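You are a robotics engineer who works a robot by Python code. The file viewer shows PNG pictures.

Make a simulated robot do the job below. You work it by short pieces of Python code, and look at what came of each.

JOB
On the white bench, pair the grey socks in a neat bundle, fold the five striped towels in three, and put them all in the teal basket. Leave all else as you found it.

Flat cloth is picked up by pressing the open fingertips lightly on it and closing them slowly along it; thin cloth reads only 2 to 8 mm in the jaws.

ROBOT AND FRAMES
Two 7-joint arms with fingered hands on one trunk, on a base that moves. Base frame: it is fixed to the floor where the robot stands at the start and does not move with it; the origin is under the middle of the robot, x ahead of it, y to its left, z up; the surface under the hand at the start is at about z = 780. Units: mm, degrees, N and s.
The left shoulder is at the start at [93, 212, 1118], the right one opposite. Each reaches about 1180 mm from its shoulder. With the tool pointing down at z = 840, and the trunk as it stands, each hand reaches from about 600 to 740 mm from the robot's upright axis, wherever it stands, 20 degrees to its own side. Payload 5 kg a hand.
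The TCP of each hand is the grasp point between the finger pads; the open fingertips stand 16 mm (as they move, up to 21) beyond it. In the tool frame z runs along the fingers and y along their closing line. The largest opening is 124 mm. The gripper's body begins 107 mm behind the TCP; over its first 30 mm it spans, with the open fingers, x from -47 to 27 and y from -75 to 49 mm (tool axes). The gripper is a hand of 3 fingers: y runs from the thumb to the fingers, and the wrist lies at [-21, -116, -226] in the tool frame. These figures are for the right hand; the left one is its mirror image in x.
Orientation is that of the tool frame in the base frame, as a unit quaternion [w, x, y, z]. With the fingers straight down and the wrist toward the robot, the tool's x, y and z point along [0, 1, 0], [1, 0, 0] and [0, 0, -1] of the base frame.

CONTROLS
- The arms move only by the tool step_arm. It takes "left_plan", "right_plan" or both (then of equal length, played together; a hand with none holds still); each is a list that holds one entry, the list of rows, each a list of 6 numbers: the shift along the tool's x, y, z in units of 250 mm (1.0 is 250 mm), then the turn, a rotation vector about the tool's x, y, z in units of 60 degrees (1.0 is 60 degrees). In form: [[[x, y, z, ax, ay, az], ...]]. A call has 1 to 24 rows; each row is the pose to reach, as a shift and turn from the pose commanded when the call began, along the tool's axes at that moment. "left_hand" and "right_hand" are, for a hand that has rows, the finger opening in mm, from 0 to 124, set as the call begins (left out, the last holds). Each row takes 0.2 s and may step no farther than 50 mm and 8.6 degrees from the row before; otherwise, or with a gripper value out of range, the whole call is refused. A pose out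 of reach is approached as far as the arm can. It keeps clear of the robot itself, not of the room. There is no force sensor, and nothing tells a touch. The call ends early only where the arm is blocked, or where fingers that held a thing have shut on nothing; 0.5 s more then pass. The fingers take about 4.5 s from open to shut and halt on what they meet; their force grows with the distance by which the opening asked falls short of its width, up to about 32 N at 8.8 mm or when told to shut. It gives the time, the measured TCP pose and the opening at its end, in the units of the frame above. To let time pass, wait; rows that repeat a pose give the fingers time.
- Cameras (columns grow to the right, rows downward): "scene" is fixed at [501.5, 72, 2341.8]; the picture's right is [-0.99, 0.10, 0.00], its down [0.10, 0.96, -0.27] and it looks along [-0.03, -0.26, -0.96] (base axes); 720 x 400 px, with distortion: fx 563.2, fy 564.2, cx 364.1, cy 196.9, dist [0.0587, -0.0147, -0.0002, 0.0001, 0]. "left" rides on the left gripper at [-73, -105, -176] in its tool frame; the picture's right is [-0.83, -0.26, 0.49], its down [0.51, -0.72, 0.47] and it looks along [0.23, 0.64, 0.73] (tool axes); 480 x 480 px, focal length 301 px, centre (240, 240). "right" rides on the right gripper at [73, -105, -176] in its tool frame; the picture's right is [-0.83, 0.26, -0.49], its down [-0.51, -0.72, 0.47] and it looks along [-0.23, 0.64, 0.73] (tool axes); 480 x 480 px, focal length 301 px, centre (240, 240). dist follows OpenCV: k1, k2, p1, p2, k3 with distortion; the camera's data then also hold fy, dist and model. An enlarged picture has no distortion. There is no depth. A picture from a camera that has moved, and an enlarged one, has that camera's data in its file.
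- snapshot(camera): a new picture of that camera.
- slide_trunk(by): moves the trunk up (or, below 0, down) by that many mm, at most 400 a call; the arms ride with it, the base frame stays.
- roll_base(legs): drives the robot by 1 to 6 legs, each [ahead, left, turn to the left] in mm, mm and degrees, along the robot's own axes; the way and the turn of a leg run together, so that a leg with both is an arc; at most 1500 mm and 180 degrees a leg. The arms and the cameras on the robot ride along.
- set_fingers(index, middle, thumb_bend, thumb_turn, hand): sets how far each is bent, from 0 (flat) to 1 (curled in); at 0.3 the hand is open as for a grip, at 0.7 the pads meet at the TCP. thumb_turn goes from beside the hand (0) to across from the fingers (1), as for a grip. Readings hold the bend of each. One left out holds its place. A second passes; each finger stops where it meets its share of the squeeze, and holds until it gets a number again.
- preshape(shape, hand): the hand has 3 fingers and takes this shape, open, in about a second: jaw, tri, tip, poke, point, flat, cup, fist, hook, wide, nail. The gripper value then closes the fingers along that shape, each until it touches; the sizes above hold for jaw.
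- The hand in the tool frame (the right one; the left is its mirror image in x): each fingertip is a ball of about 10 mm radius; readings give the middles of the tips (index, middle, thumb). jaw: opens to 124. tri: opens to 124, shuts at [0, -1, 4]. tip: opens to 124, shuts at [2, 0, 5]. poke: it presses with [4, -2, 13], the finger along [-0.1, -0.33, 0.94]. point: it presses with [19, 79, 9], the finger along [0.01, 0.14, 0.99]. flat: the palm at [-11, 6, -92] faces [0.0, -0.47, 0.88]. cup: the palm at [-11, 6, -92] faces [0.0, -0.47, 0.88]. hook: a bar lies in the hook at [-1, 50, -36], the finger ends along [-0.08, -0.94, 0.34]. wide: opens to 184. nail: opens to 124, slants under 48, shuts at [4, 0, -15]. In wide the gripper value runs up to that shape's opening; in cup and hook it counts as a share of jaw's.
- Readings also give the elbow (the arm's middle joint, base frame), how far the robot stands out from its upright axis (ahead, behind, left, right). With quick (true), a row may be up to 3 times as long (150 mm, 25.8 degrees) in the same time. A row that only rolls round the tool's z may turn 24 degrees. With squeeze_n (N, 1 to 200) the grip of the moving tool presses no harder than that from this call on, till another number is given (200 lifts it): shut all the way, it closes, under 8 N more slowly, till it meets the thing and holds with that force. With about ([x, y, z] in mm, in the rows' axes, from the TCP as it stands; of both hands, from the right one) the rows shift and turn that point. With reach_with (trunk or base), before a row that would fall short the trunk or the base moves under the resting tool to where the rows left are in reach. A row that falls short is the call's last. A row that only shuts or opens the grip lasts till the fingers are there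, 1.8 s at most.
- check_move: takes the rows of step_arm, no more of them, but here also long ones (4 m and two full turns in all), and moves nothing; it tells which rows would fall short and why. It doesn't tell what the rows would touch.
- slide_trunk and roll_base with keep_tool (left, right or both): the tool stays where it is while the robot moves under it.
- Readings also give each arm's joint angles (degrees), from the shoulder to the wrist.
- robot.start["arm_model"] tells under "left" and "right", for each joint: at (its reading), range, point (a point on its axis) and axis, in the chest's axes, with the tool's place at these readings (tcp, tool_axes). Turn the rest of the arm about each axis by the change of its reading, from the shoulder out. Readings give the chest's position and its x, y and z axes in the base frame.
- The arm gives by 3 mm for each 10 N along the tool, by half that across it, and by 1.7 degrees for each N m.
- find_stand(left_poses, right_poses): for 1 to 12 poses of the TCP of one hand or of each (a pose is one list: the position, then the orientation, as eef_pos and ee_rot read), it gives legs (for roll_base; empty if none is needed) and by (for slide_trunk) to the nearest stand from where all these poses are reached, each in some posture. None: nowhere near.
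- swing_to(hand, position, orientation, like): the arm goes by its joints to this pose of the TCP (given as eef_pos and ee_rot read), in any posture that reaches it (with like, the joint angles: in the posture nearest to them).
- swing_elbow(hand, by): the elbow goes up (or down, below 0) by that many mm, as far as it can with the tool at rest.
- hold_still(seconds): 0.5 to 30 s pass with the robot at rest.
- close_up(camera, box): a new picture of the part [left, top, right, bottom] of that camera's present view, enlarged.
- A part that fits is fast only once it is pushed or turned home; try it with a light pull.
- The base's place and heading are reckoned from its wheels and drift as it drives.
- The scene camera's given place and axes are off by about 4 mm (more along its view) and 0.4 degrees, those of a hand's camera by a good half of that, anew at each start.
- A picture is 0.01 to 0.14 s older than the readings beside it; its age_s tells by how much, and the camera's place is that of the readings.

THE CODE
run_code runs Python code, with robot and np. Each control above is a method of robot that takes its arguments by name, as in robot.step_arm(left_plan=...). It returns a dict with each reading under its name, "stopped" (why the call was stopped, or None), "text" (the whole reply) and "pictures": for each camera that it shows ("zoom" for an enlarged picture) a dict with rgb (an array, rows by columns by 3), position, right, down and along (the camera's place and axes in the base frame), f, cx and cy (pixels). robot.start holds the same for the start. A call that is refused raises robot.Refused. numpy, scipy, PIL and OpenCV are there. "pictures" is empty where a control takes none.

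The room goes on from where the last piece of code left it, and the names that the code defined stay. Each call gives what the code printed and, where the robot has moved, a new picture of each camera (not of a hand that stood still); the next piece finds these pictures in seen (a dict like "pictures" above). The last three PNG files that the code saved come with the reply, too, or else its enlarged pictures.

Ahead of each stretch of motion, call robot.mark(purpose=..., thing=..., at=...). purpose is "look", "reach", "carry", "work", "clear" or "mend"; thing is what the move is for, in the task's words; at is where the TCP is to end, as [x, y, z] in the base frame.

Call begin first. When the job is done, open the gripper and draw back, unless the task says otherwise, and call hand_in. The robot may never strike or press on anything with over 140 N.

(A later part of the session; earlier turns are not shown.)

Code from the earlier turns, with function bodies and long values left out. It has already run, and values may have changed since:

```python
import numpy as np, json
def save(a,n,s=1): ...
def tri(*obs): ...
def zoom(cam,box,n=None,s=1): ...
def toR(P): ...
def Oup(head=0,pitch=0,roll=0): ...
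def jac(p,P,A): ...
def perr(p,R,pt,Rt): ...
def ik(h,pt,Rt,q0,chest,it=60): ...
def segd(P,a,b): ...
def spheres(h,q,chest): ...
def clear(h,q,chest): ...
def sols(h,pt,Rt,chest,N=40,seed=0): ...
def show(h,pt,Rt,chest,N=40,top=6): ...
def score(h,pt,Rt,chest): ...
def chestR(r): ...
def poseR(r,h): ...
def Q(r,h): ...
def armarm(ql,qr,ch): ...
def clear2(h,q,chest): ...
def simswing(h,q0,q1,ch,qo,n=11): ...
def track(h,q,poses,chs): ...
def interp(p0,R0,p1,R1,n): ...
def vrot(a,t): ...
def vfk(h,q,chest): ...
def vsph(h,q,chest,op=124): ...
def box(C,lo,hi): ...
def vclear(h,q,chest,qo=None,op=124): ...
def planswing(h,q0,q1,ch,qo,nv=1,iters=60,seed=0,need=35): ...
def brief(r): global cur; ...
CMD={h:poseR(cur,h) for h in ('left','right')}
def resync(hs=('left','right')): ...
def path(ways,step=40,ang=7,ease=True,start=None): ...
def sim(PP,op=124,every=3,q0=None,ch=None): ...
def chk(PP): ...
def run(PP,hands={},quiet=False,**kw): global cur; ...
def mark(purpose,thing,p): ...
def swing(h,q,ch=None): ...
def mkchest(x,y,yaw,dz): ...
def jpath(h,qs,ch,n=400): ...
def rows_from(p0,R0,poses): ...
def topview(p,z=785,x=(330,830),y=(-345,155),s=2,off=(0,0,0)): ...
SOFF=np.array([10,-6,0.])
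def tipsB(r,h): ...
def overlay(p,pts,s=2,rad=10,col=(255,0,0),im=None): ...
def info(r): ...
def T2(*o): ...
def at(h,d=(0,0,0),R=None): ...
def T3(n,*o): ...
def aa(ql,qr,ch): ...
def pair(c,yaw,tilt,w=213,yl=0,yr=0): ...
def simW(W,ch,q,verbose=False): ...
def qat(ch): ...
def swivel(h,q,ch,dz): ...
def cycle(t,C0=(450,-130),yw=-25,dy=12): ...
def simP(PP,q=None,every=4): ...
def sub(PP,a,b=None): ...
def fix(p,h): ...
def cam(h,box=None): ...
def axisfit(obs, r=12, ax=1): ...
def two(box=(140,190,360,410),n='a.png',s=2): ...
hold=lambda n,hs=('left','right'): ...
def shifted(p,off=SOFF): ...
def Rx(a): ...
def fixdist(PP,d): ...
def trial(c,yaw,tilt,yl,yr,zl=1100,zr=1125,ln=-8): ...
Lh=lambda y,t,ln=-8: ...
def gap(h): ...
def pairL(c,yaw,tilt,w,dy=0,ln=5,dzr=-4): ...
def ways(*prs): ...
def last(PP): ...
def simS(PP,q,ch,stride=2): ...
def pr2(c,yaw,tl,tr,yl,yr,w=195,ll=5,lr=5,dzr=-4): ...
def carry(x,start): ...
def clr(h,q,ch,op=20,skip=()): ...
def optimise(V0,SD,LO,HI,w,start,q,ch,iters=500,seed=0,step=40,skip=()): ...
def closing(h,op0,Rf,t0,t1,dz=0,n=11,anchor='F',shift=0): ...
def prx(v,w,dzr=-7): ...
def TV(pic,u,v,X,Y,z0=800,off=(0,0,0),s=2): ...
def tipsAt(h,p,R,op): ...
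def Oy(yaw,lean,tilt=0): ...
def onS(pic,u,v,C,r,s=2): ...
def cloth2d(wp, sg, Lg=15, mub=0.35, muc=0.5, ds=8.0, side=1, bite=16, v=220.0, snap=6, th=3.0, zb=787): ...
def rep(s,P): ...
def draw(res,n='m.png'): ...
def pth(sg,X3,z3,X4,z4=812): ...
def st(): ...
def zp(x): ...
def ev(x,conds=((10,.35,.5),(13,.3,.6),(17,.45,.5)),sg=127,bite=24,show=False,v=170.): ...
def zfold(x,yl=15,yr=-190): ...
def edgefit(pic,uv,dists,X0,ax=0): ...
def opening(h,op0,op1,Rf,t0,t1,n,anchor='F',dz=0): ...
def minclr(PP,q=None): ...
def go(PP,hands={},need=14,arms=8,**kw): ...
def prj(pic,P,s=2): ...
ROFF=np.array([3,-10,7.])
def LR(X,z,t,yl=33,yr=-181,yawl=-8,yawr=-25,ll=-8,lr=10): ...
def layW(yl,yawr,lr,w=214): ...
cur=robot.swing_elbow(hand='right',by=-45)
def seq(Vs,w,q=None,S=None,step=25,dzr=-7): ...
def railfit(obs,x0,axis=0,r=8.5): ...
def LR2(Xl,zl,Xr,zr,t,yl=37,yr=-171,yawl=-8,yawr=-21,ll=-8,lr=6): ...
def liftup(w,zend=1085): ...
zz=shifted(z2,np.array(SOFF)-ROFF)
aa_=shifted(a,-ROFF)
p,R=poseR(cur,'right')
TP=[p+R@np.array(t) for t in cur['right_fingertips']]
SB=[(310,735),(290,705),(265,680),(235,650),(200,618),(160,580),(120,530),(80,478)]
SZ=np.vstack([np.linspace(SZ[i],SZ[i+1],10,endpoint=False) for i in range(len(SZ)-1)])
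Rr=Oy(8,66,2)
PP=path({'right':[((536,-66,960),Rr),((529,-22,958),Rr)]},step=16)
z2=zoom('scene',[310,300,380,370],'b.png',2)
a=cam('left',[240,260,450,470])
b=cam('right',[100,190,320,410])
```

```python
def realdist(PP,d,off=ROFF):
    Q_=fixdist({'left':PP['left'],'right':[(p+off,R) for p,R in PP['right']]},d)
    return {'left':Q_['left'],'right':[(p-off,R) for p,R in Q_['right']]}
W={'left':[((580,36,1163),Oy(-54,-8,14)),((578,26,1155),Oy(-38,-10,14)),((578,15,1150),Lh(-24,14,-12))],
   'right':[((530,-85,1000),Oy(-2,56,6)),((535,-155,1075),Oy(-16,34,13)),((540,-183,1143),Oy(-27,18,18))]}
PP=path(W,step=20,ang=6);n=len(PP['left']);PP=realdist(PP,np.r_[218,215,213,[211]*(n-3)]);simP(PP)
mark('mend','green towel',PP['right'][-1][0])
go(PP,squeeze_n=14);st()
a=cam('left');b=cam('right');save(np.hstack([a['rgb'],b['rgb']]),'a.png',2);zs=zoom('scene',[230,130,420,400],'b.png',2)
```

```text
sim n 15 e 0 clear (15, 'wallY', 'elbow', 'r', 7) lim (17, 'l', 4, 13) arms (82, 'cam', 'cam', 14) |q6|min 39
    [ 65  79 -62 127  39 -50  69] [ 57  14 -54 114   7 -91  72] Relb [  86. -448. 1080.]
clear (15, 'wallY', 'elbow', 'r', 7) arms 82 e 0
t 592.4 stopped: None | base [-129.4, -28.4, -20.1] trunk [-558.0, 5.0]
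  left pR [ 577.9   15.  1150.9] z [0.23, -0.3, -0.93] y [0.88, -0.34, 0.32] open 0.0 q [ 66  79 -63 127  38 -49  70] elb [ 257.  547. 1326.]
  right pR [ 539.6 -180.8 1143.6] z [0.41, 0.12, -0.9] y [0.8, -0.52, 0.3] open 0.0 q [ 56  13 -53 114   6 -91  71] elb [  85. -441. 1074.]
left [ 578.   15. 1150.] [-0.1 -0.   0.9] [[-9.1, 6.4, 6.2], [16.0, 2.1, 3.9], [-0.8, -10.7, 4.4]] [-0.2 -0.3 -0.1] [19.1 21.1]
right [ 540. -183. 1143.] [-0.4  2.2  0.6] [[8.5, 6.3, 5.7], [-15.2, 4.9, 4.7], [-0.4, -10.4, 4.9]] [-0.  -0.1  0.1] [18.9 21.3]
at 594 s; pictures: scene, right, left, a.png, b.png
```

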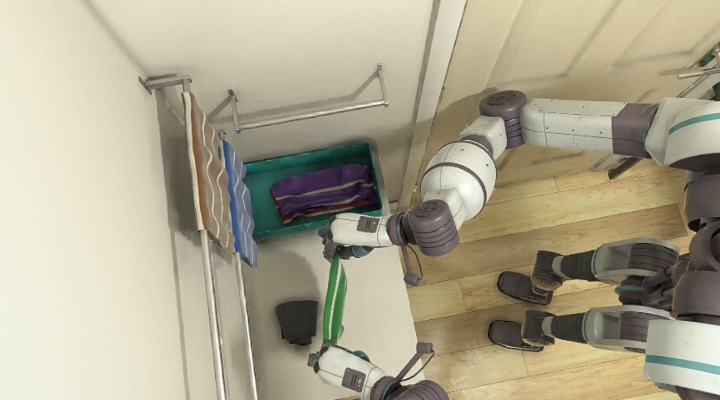

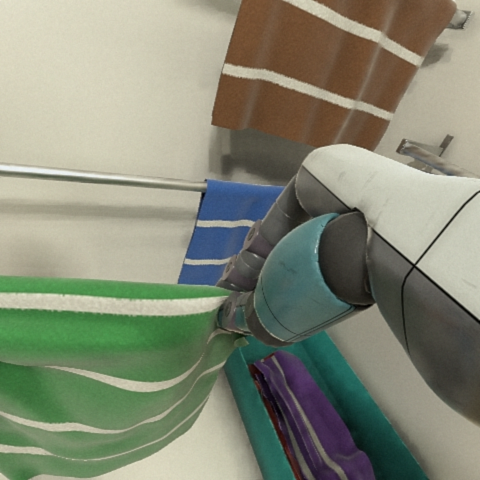

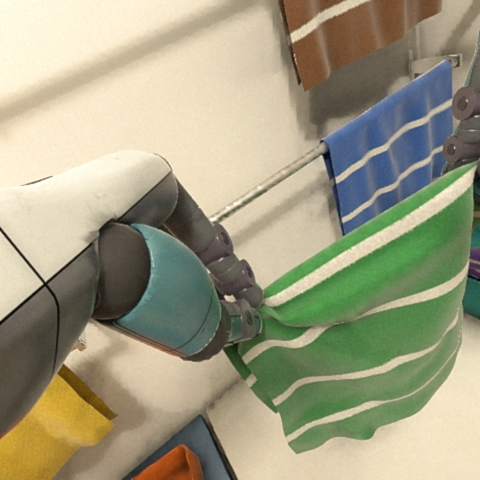

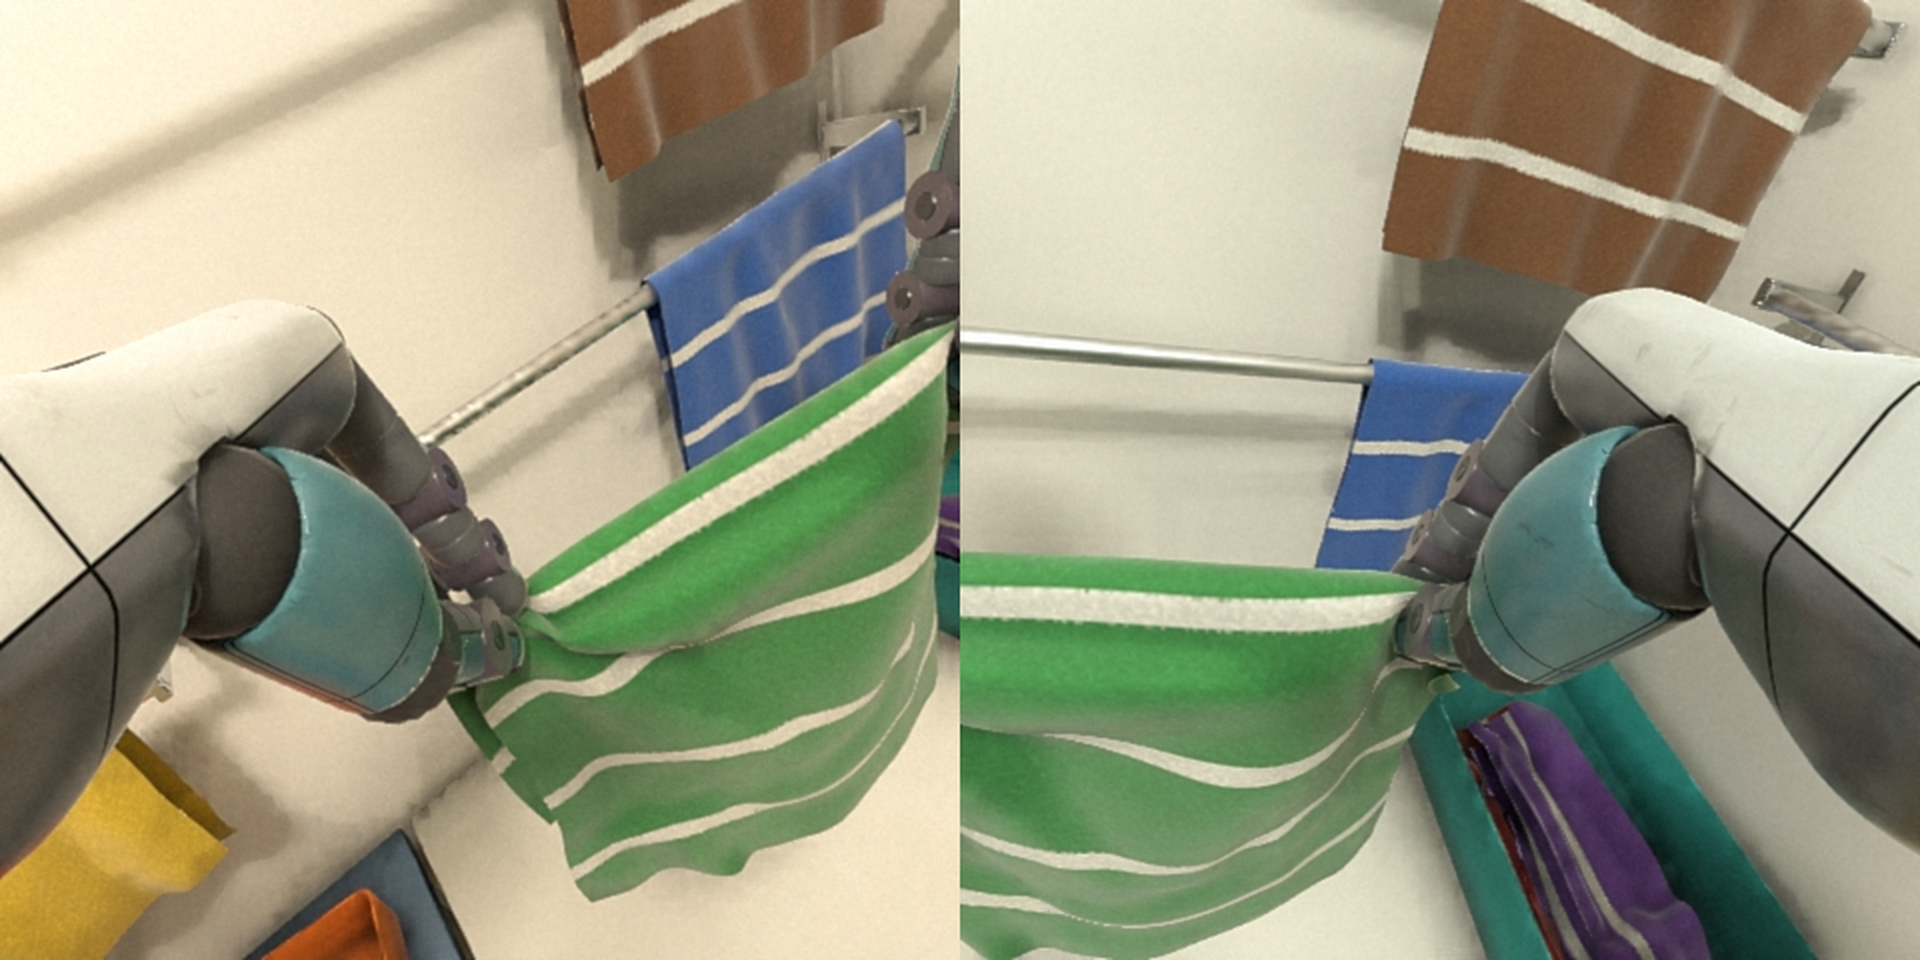

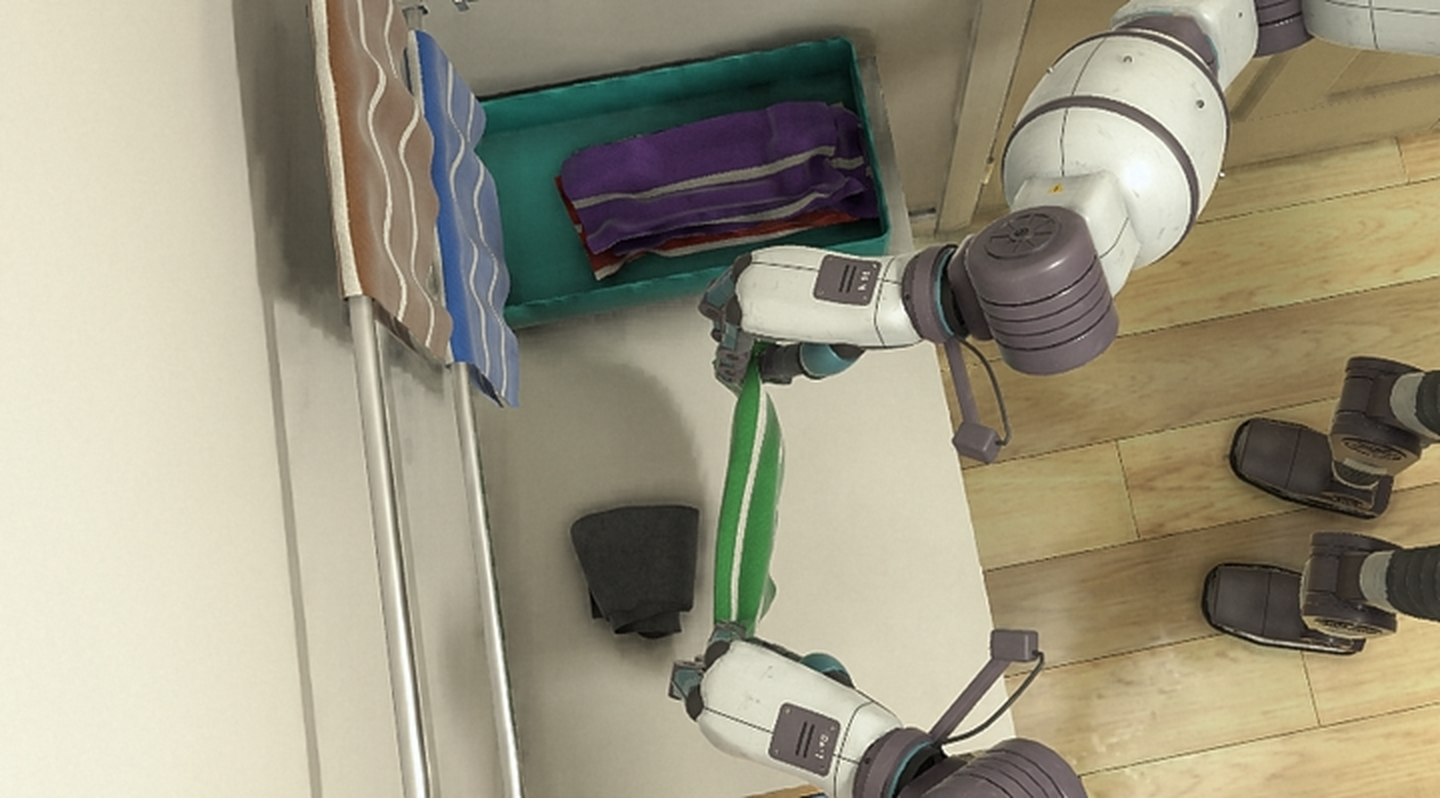

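```python
def planB(dz,w,dzr=-7,cx=556):
    A=np.array([[578,-195,1155,-43,20,37,5,6,8,21],[cx,-335,1158,-83,22,28,11,22,-3,24],[cx,-362,1130,-90,26,32,14,24,0,22],[cx,-352,1075+dz,-90,32,36,16,23,4,18]],float)
    B=np.array([[cx,-356,1042+dz,-90,36,38,16,22,5,16],[cx,-426,988+dz,-90,42,44,15,19,5,11],[cx,-494,930+dz,-90,45,48,14,18,7,5]],float)
    C=np.array([[cx,-475,913+dz,-90,36,40,16,20,3,2],[cx,-432,869+dz,-90,15,16,14,19,-1,2],[cx,-388,826+dz,-90,-1,-4,18,21,-3,1]],float)
    return [[prx(v,w,dzr) for v in X] for X in (A,B,C)]
ch=chestR(cur);PA,PB,PC=planB(12,204,-1)
for dz in (0,-30,-50):
    q={'left':Q(cur,'left'),'right':swivel('right',Q(cur,'right'),ch,dz)};S=dict(CMD);print(dz)
    for X in (PA,PB,PC):
        P=path(ways(*X),start=S,step=25);q=simP(P,q);S={h:P[h][-1] for h in P}
```

```text
0
sim n 20 e 0 clear (3, 'wallY', 'elbow', 'r', 6) lim (2, 'r', 6, 17) arms (73, 'cam', 'cam', 2) |q6|min 26
    [ 73  36 -69  81  92 -26 -21] [  47   18  -62  112  -43 -113   88] Relb [  17. -449. 1025.]
sim n 11 e 0 clear (-6, 'wallY', 'elbow', 'r', 10) lim (2, 'r', 6, 0) arms (56, 'cam', 'cam', 9) |q6|min 21
    [ 57  10 -45  50 115 -28 -73] [  44   25  -63   94  -44 -104   95] Relb [ -33. -484. 1021.]
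sim n 10 e 0 clear (-5, 'wallY', 'elbow', 'r', 0) lim (11, 'r', 6, 0) arms (30, 'cam', 'cam', 9) |q6|min 22
    [ 76  16 -88  51  82 -37 -16] [  39   17  -44   93    0 -100   82] Relb [ -23. -431.  991.]
-30
sim n 20 e 0 clear (23, 'brown', 'h3', 'l', 18) lim (7, 'r', 6, 18) arms (73, 'cam', 'cam', 2) |q6|min 26
    [ 73  36 -69  81  92 -26 -21] [  41   14  -55  112  -49 -108   82] Relb [  -1. -411.  991.]
sim n 11 e 0 clear (22, 'blue', 'h3', 'l', 9) lim (7, 'r', 6, 0) arms (56, 'cam', 'cam', 9) |q6|min 21
    [ 57  10 -45  50 115 -28 -73] [ 38  22 -55  94 -51 -99  91] Relb [ -50. -453.  991.]
sim n 10 e 0 clear (18, 'blue', 'h3', 'l', 9) lim (15, 'r', 6, 5) arms (30, 'cam', 'cam', 9) |q6|min 22
    [ 76  16 -88  51  82 -37 -16] [  35   12  -37   93   -7 -100   75] Relb [ -28. -390.  968.]
-50
sim n 20 e 0 clear (23, 'brown', 'h3', 'l', 18) lim (12, 'r', 6, 16) arms (73, 'cam', 'cam', 2) |q6|min 26
    [ 73  36 -69  81  92 -26 -21] [  37   11  -50  112  -54 -103   78] Relb [ -14. -376.  969.]
sim n 11 e 0 clear (22, 'blue', 'h3', 'l', 9) lim (12, 'r', 6, 0) arms (56, 'cam', 'cam', 9) |q6|min 21
    [ 57  10 -45  50 115 -28 -73] [ 34  19 -49  94 -55 -95  88] Relb [ -61. -425.  971.]
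sim n 10 e 0 clear (18, 'blue', 'h3', 'l', 9) lim (16, 'r', 6, 8) arms (30, 'cam', 'cam', 9) |q6|min 22
    [ 76  16 -88  51  82 -37 -16] [ 32   8 -31  93 -12 -99  70] Relb [ -30. -355.  954.]
at 594 s; pictures: none, as the robot has not moved
```

```python
mark('carry','green towel',PA[-1][0][0])
cur=robot.swing_elbow(hand='right',by=-50)
PP=path(ways(*PA),step=24)
n=len(PP['left']);PP=fixdist(PP,np.linspace(202,205,n))
go(PP);st()
a=cam('left');b=cam('right');save(np.hstack([a['rgb'],b['rgb']]),'a.png',2);zs=zoom('scene',[230,120,410,260]);save(topview(zs,818,(380,790),(-560,-290),2.4,SOFF),'b.png')
```

```text
clear (22, 'brown', 'h3', 'l', 19) arms 73 e 0
t 599.8 stopped: None | base [-129.3, -28.4, -20.1] trunk [-558.0, 5.0]
  left pR [ 658.6 -351.2 1088.3] z [0.09, -0.51, -0.86] y [0.27, -0.82, 0.51] open 0.0 q [ 73  36 -68  81  92 -27 -21] elb [ 409.  248. 1214.]
  right pR [ 453.6 -350.5 1086.3] z [0.47, -0.54, -0.7] y [0.12, -0.74, 0.66] open 0.0 q [  38   12  -52  112  -52 -105   80] elb [  -8. -388.  977.]
left [ 658.5 -352.  1087. ] [0.1 0.8 1.3] [[-9.1, 6.4, 6.2], [16.5, 1.9, 5.2], [-0.9, -9.8, 3.7]] [ 0.2 -0.1 -0.3] [18.3 21. ]
right [ 453.5 -352.  1086. ] [0.1 1.5 0.3] [[8.5, 6.3, 5.7], [-15.2, 4.9, 4.7], [0.1, -10.6, 5.4]] [-0.  -0.  -0.2] [18.9 21.8]
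at 601 s; pictures: scene, right, left, a.png, b.png
```

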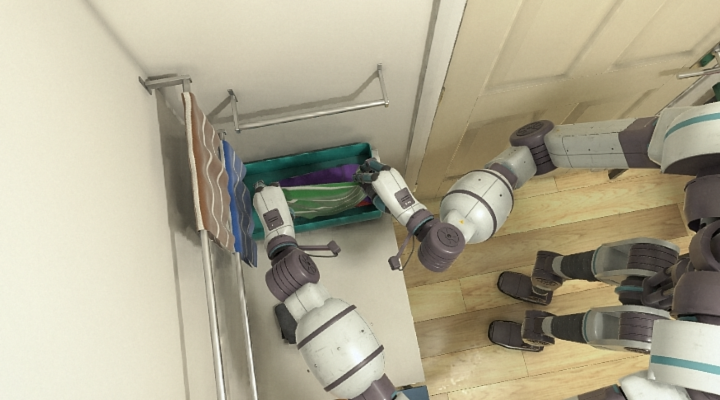

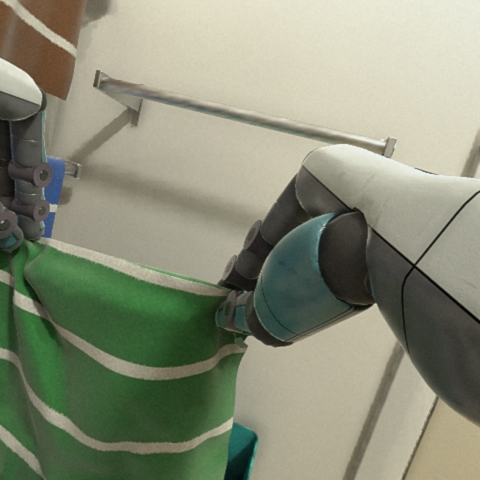

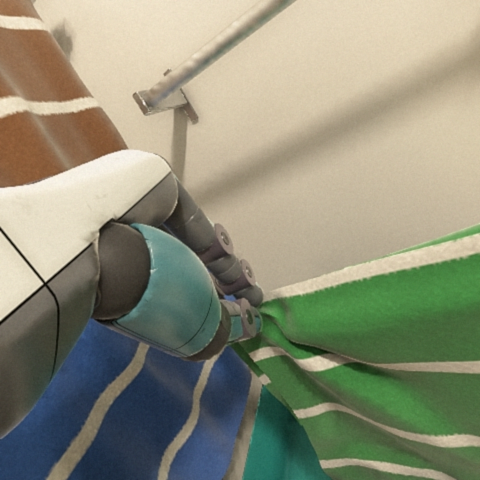

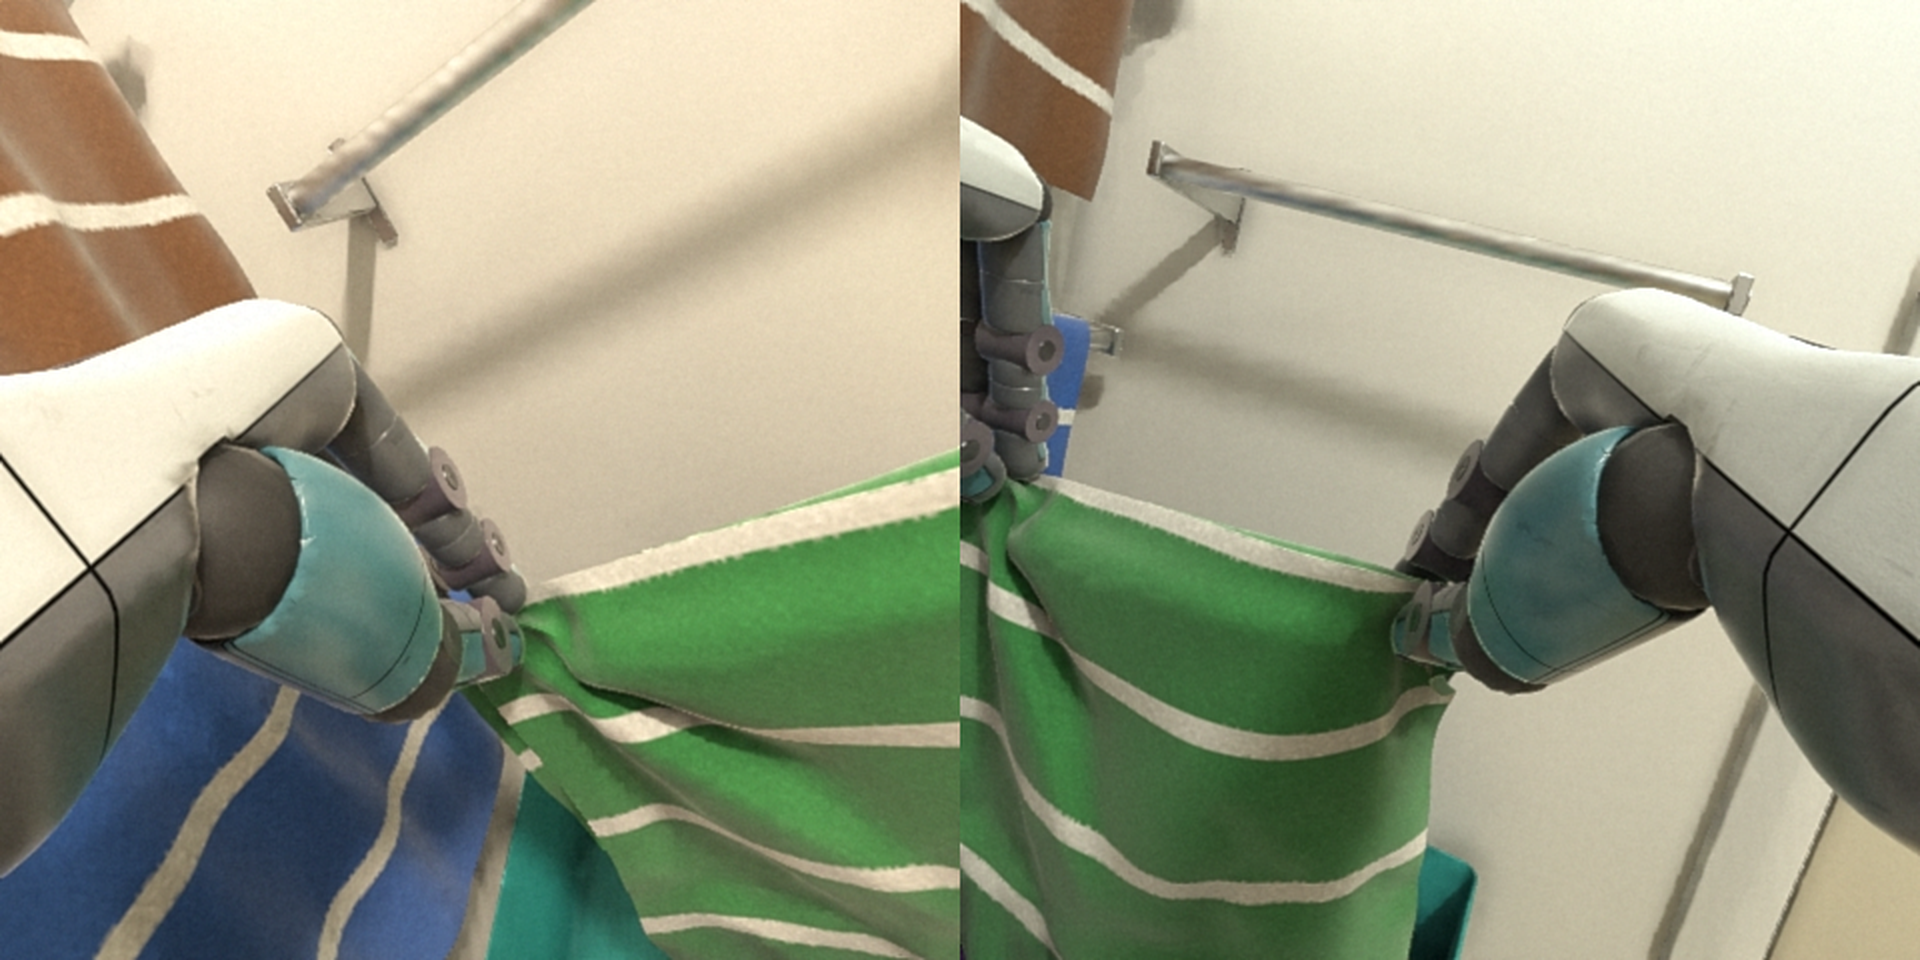

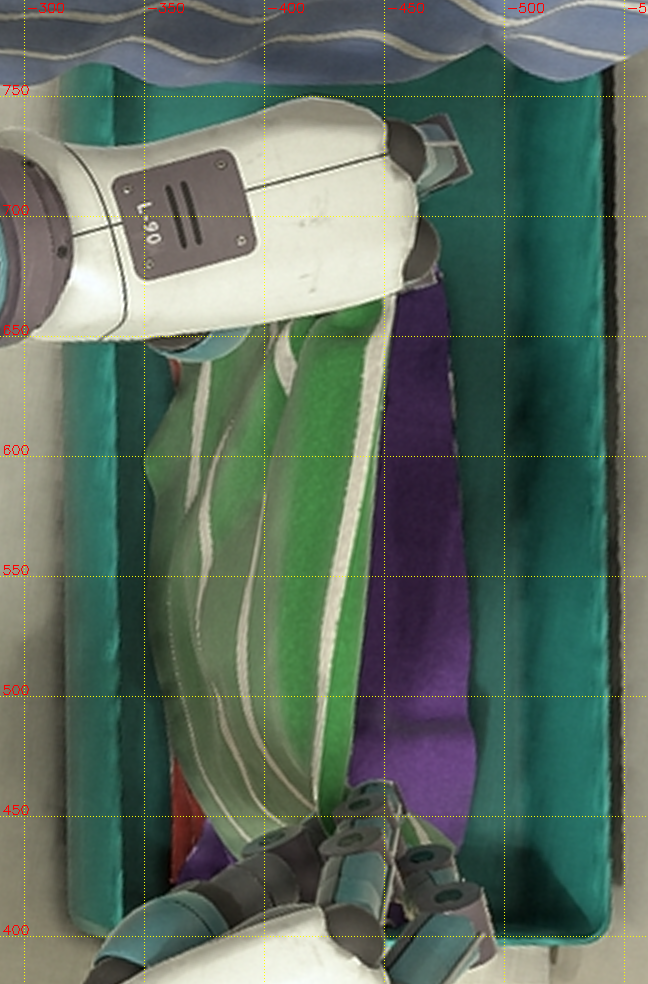

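```python
cx=556;w=205
B=np.array([[cx,-360,1064,-90,34,37,16,22,5,17],[cx,-388,1036,-90,38,40,16,21,5,14],[cx,-428,1000,-90,42,44,15,19,5,11],[cx,-494,942,-90,45,48,14,18,7,5]],float)
PP=fixdist(path(ways(*[prx(v,w,-1) for v in B]),step=15),w)
mark('work','green towel',PP['left'][-1][0])
go(PP);st()
a=cam('left');b=cam('right');save(np.hstack([a['rgb'],b['rgb']]),'a.png',2);zs=zoom('scene',[230,120,410,260]);save(topview(zs,815,(380,790),(-560,-290),2.4,SOFF),'b.png')
```

```text
clear (22, 'blue', 'h3', 'l', 13) arms 56 e 0
t 605.5 stopped: None | base [-129.4, -28.4, -20.1] trunk [-558.0, 5.0]
  left pR [ 658.1 -494.8  943.3] z [0.08, -0.69, -0.72] y [0.25, -0.69, 0.68] open 0.0 q [ 57   9 -44  50 113 -28 -73] elb [ 327.   64. 1080.]
  right pR [ 452.8 -492.3  941.9] z [0.29, -0.71, -0.65] y [0.14, -0.64, 0.76] open 0.0 q [ 34  18 -48  94 -56 -95  87] elb [ -63. -420.  967.]
left [ 658.5 -494.   942. ] [-0.4 -0.8  1.3] [[-9.1, 6.4, 6.2], [16.5, 1.9, 5.2], [-0.9, -9.8, 3.7]] [-0.1 -0.1 -0. ] [18.3 21. ]
right [ 453.5 -494.   941. ] [-0.7  1.7  0.9] [[8.5, 6.3, 5.7], [-15.2, 4.9, 4.7], [-0.4, -9.3, 5.0]] [-0.1 -0.1  0.1] [18.  20.5]
at 607 s; pictures: scene, right, left, a.png, b.png
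```

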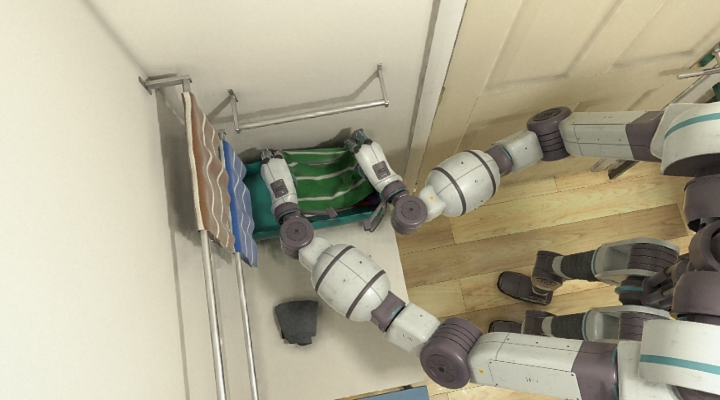

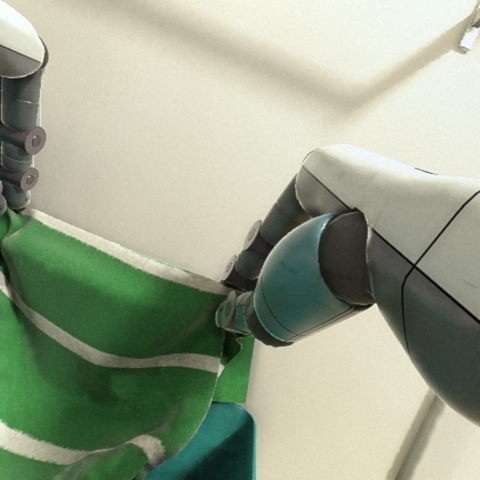

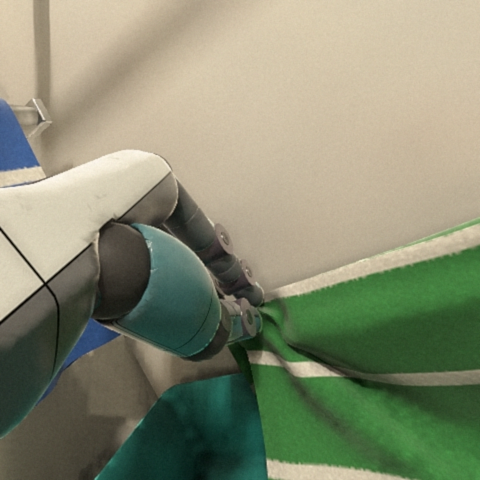

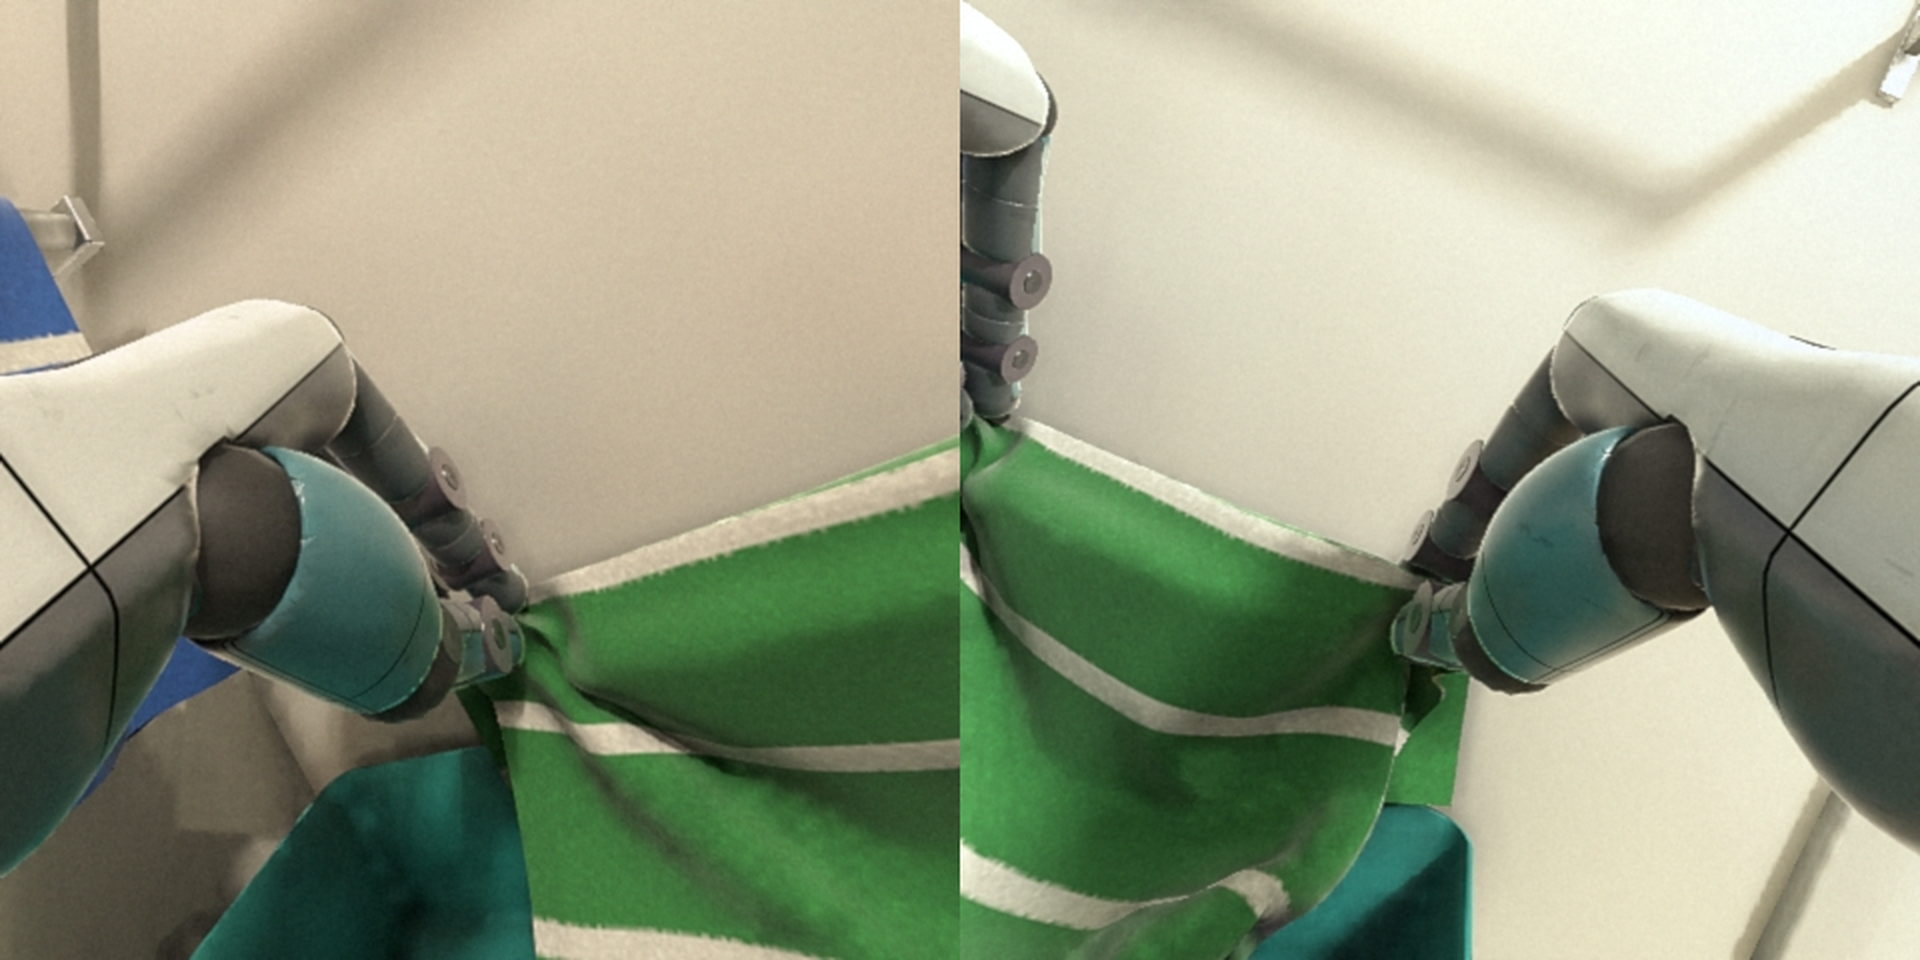

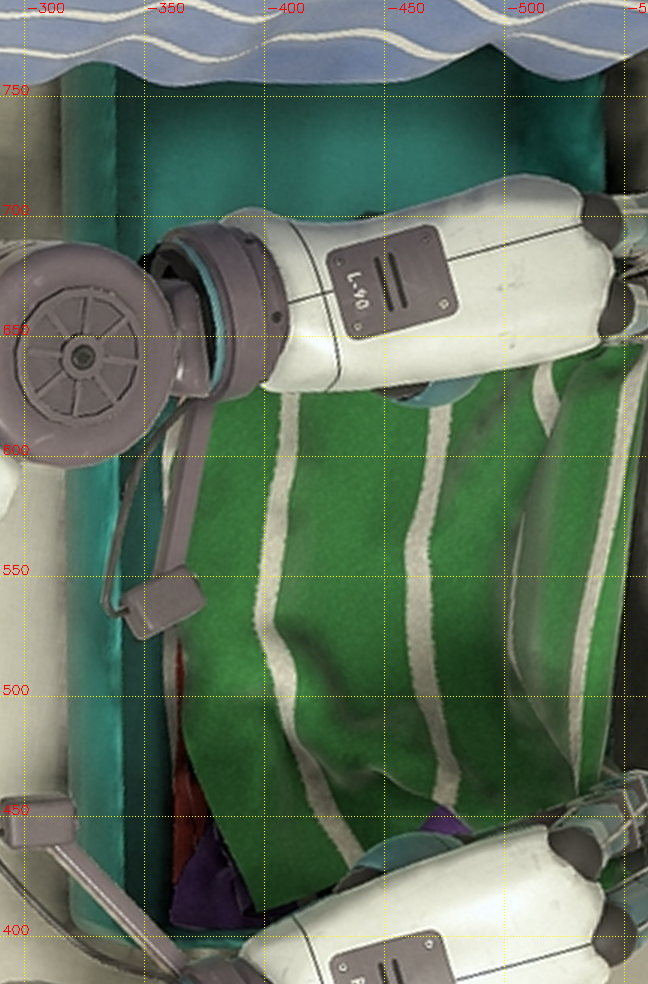

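```python
z2=zoom('scene',[290,135,390,220],'b.png',2);b2=cam('right',[60,270,270,480]);save(b2['rgb'],'a.png',2)
```

```text
at 611 s; pictures: b.png, a.png
```

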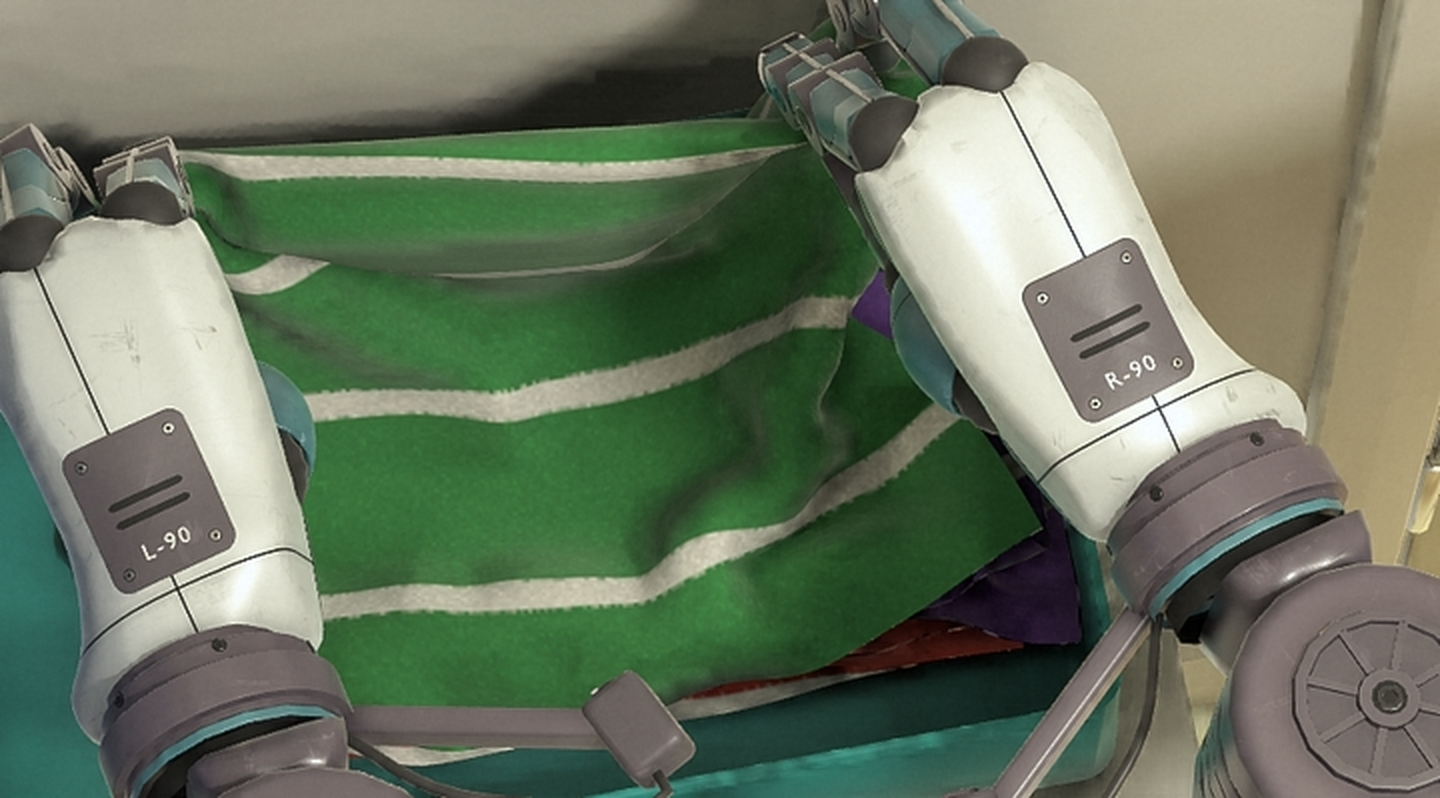

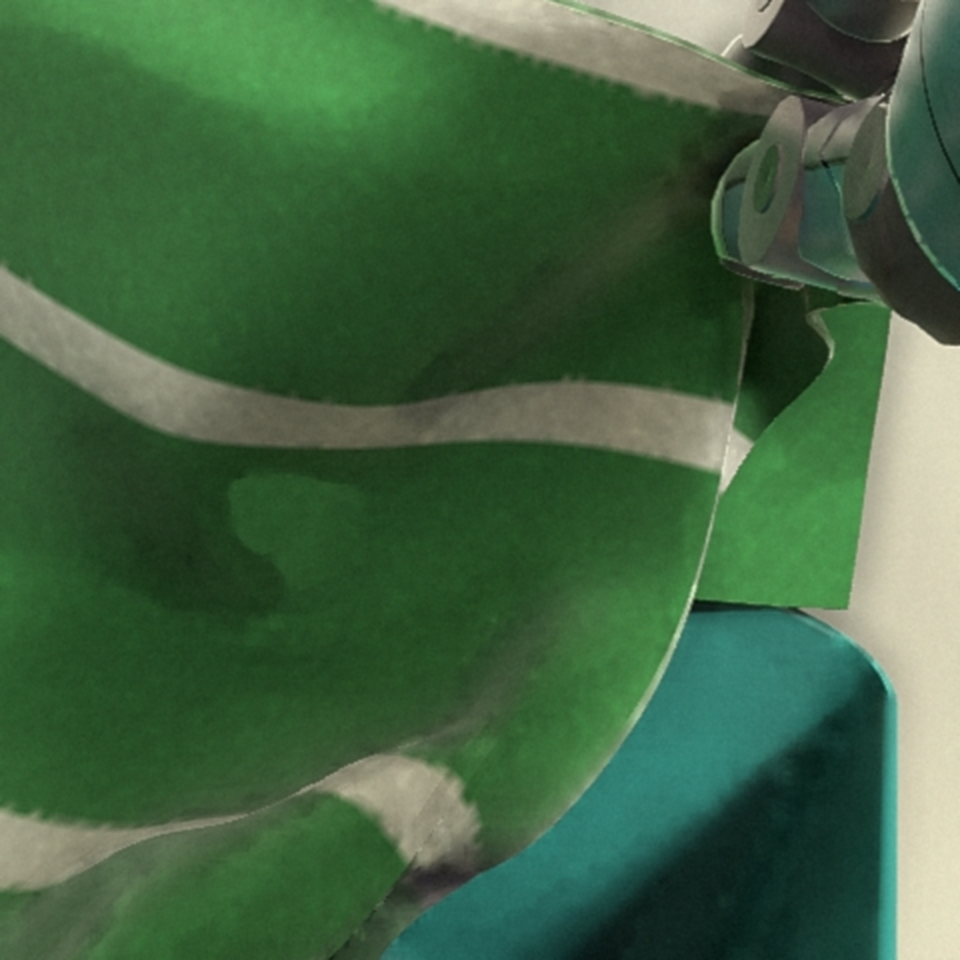

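```python
def prq(v,w,dzr=-1,dyr=0):
    l,r=prx(v,w,dzr);return l,(r[0]+[0,dyr,0],r[1])
for yr,lr,tr in ((6,12,36),(0,14,40),(8,20,36),(0,20,30)):
    W=[prq([cx,-440,1010,-90,40,42,12,12,5,10],w),prq([cx,-362,1088,-90,32,tr,10,yr,4,lr],w,dyr=8)]
    PP=path(ways(*W),step=22);print(yr,lr,tr);simP(PP)
```

```text
6 12 36
sim n 12 e 0 clear (17, 'brown', 'h3', 'l', 11) lim (0, 'r', 6, 10) arms (38, 'cam', 'cam', 10) |q6|min 27
    [ 70  33 -61  76 101 -34 -36] [  39    1  -44  103  -61 -115   73] Relb [  40. -310.  978.]
0 14 40
sim n 12 e 0 clear (17, 'brown', 'h3', 'l', 11) lim (0, 'r', 6, 8) arms (23, 'cam', 'cam', 10) |q6|min 27
    [ 70  33 -61  76 101 -34 -36] [  38   -3  -42   98  -70 -115   75] Relb [  46. -276.  976.]
8 20 36
sim n 12 e 0 clear (17, 'brown', 'h3', 'l', 11) lim (2, 'r', 6, 11) arms (44, 'cam', 'cam', 4) |q6|min 27
    [ 70  33 -61  76 101 -34 -36] [  38    4  -46  105  -60 -113   81] Relb [  23. -328.  973.]
0 20 30
sim n 12 e 0 clear (17, 'brown', 'h3', 'l', 11) lim (0, 'r', 6, 9) arms (34, 'cam', 'cam', 9) |q6|min 27
    [ 70  33 -61  76 101 -34 -36] [  37   -2  -39  104  -61 -115   80] Relb [  40. -282.  972.]
at 611 s; pictures: none, as the robot has not moved
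```

```python
for yr,lr,tr in ((6,4,36),(8,2,45),(10,4,25),(6,4,20)):
    W=[prq([cx,-440,1010,-90,40,42,12,12,5,4],w),prq([cx-3,-362,1088,-90,32,tr,10,yr,2,lr],w,dyr=8)]
    PP=path(ways(*W),step=22);print(yr,lr,tr);simP(PP);chk(PP)
```

```text
6 4 36
sim n 12 e 0 clear (20, 'blue', 'h3', 'l', 3) lim (0, 'r', 6, 8) arms (25, 'cam', 'cam', 11) |q6|min 27
    [ 70  33 -61  77  99 -33 -35] [  39   -2  -42  101  -64 -115   64] Relb [  47. -291.  979.]
every row is in reach
left fingertips at the last pose, as now bent (base frame): [[675.0, -320.0, 1087.0], [698.0, -310.0, 1085.0], [679.0, -304.0, 1080.0]]
right fingertips at the last pose, as now bent (base frame): [[485.0, -323.0, 1086.0], [462.0, -326.0, 1085.0], [475.0, -311.0, 1077.0]]
8 2 45
sim n 12 e 0 clear (20, 'blue', 'h3', 'l', 3) lim (0, 'r', 6, 9) arms (38, 'cam', 'cam', 5) |q6|min 27
    [ 70  33 -61  77  99 -33 -35] [  40    2  -48  100  -66 -115   65] Relb [  43. -321.  983.]
every row is in reach
left fingertips at the last pose, as now bent (base frame): [[675.0, -320.0, 1087.0], [698.0, -310.0, 1085.0], [679.0, -304.0, 1080.0]]
right fingertips at the last pose, as now bent (base frame): [[485.0, -323.0, 1087.0], [463.0, -326.0, 1086.0], [474.0, -313.0, 1076.0]]
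10 4 25
sim n 12 e 0 clear (20, 'blue', 'h3', 'l', 3) lim (0, 'r', 6, 9) arms (32, 'cam', 'cam', 9) |q6|min 27
    [ 70  33 -61  77  99 -33 -35] [  39   -2  -37  106  -53 -115   60] Relb [  48. -288.  979.]
every row is in reach
left fingertips at the last pose, as now bent (base frame): [[675.0, -320.0, 1087.0], [698.0, -310.0, 1085.0], [679.0, -304.0, 1080.0]]
right fingertips at the last pose, as now bent (base frame): [[486.0, -322.0, 1085.0], [463.0, -326.0, 1084.0], [474.0, -310.0, 1078.0]]
6 4 20
sim n 12 e 0 clear (20, 'blue', 'h3', 'l', 3) lim (0, 'r', 6, 8) arms (24, 'cam', 'cam', 9) |q6|min 27
    [ 70  33 -61  77  99 -33 -35] [  38   -8  -30  104  -56 -115   58] Relb [  59. -247.  981.]
every row is in reach
left fingertips at the last pose, as now bent (base frame): [[675.0, -320.0, 1087.0], [698.0, -310.0, 1085.0], [679.0, -304.0, 1080.0]]
right fingertips at the last pose, as now bent (base frame): [[485.0, -322.0, 1084.0], [462.0, -325.0, 1083.0], [474.0, -309.0, 1079.0]]
at 614 s; pictures: scene
```

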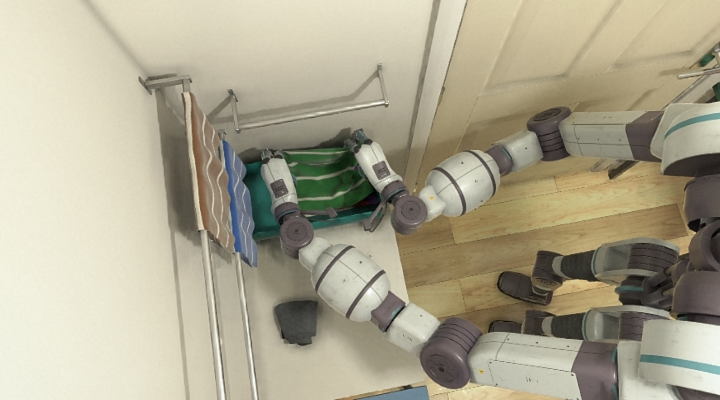

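```python
W=[prq([cx,-432,1008,-90,40,42,13,12,5,4],w),prq([cx-1,-362,1082,-90,32,34,11,7,2,4],w,dyr=10)]
PP=fixdist(path(ways(*W),step=18),w)
mark('mend','green towel',PP['left'][-1][0])
go(PP);st()
a=cam('left');b=cam('right');save(np.hstack([a['rgb'],b['rgb']]),'a.png',2);zs=zoom('scene',[230,120,410,260]);save(topview(zs,820,(380,790),(-560,-290),2.4,SOFF),'b.png')
```

```text
clear (21, 'blue', 'h3', 'l', 2) arms 26 e 0
t 617.0 stopped: None | base [-129.4, -28.3, -20.1] trunk [-558.0, 5.0]
  left pR [ 656.8 -362.1 1082.5] z [0.07, -0.53, -0.85] y [0.18, -0.83, 0.53] open 0.0 q [ 70  34 -64  77 100 -31 -35] elb [ 404.  230. 1195.]
  right pR [ 452.2 -349.7 1081.2] z [0.12, -0.56, -0.82] y [0.06, -0.82, 0.57] open 0.0 q [  39   -2  -42  101  -61 -115   64] elb [  46. -291.  978.]
left [ 657.4 -362.  1082. ] [-0.6 -0.2  0.5] [[-9.1, 6.4, 6.2], [15.8, 3.0, 3.7], [-0.9, -9.8, 3.7]] [-0.3 -0.1 -0.1] [18.3 21. ]
right [ 452.6 -352.  1081. ] [-0.5  2.4  0.2] [[8.5, 6.3, 5.7], [-15.2, 4.9, 4.7], [-1.2, -9.8, 4.7]] [-0.2  0.  -0.2] [18.8 20.3]
at 618 s; pictures: scene, right, left, a.png, b.png
```

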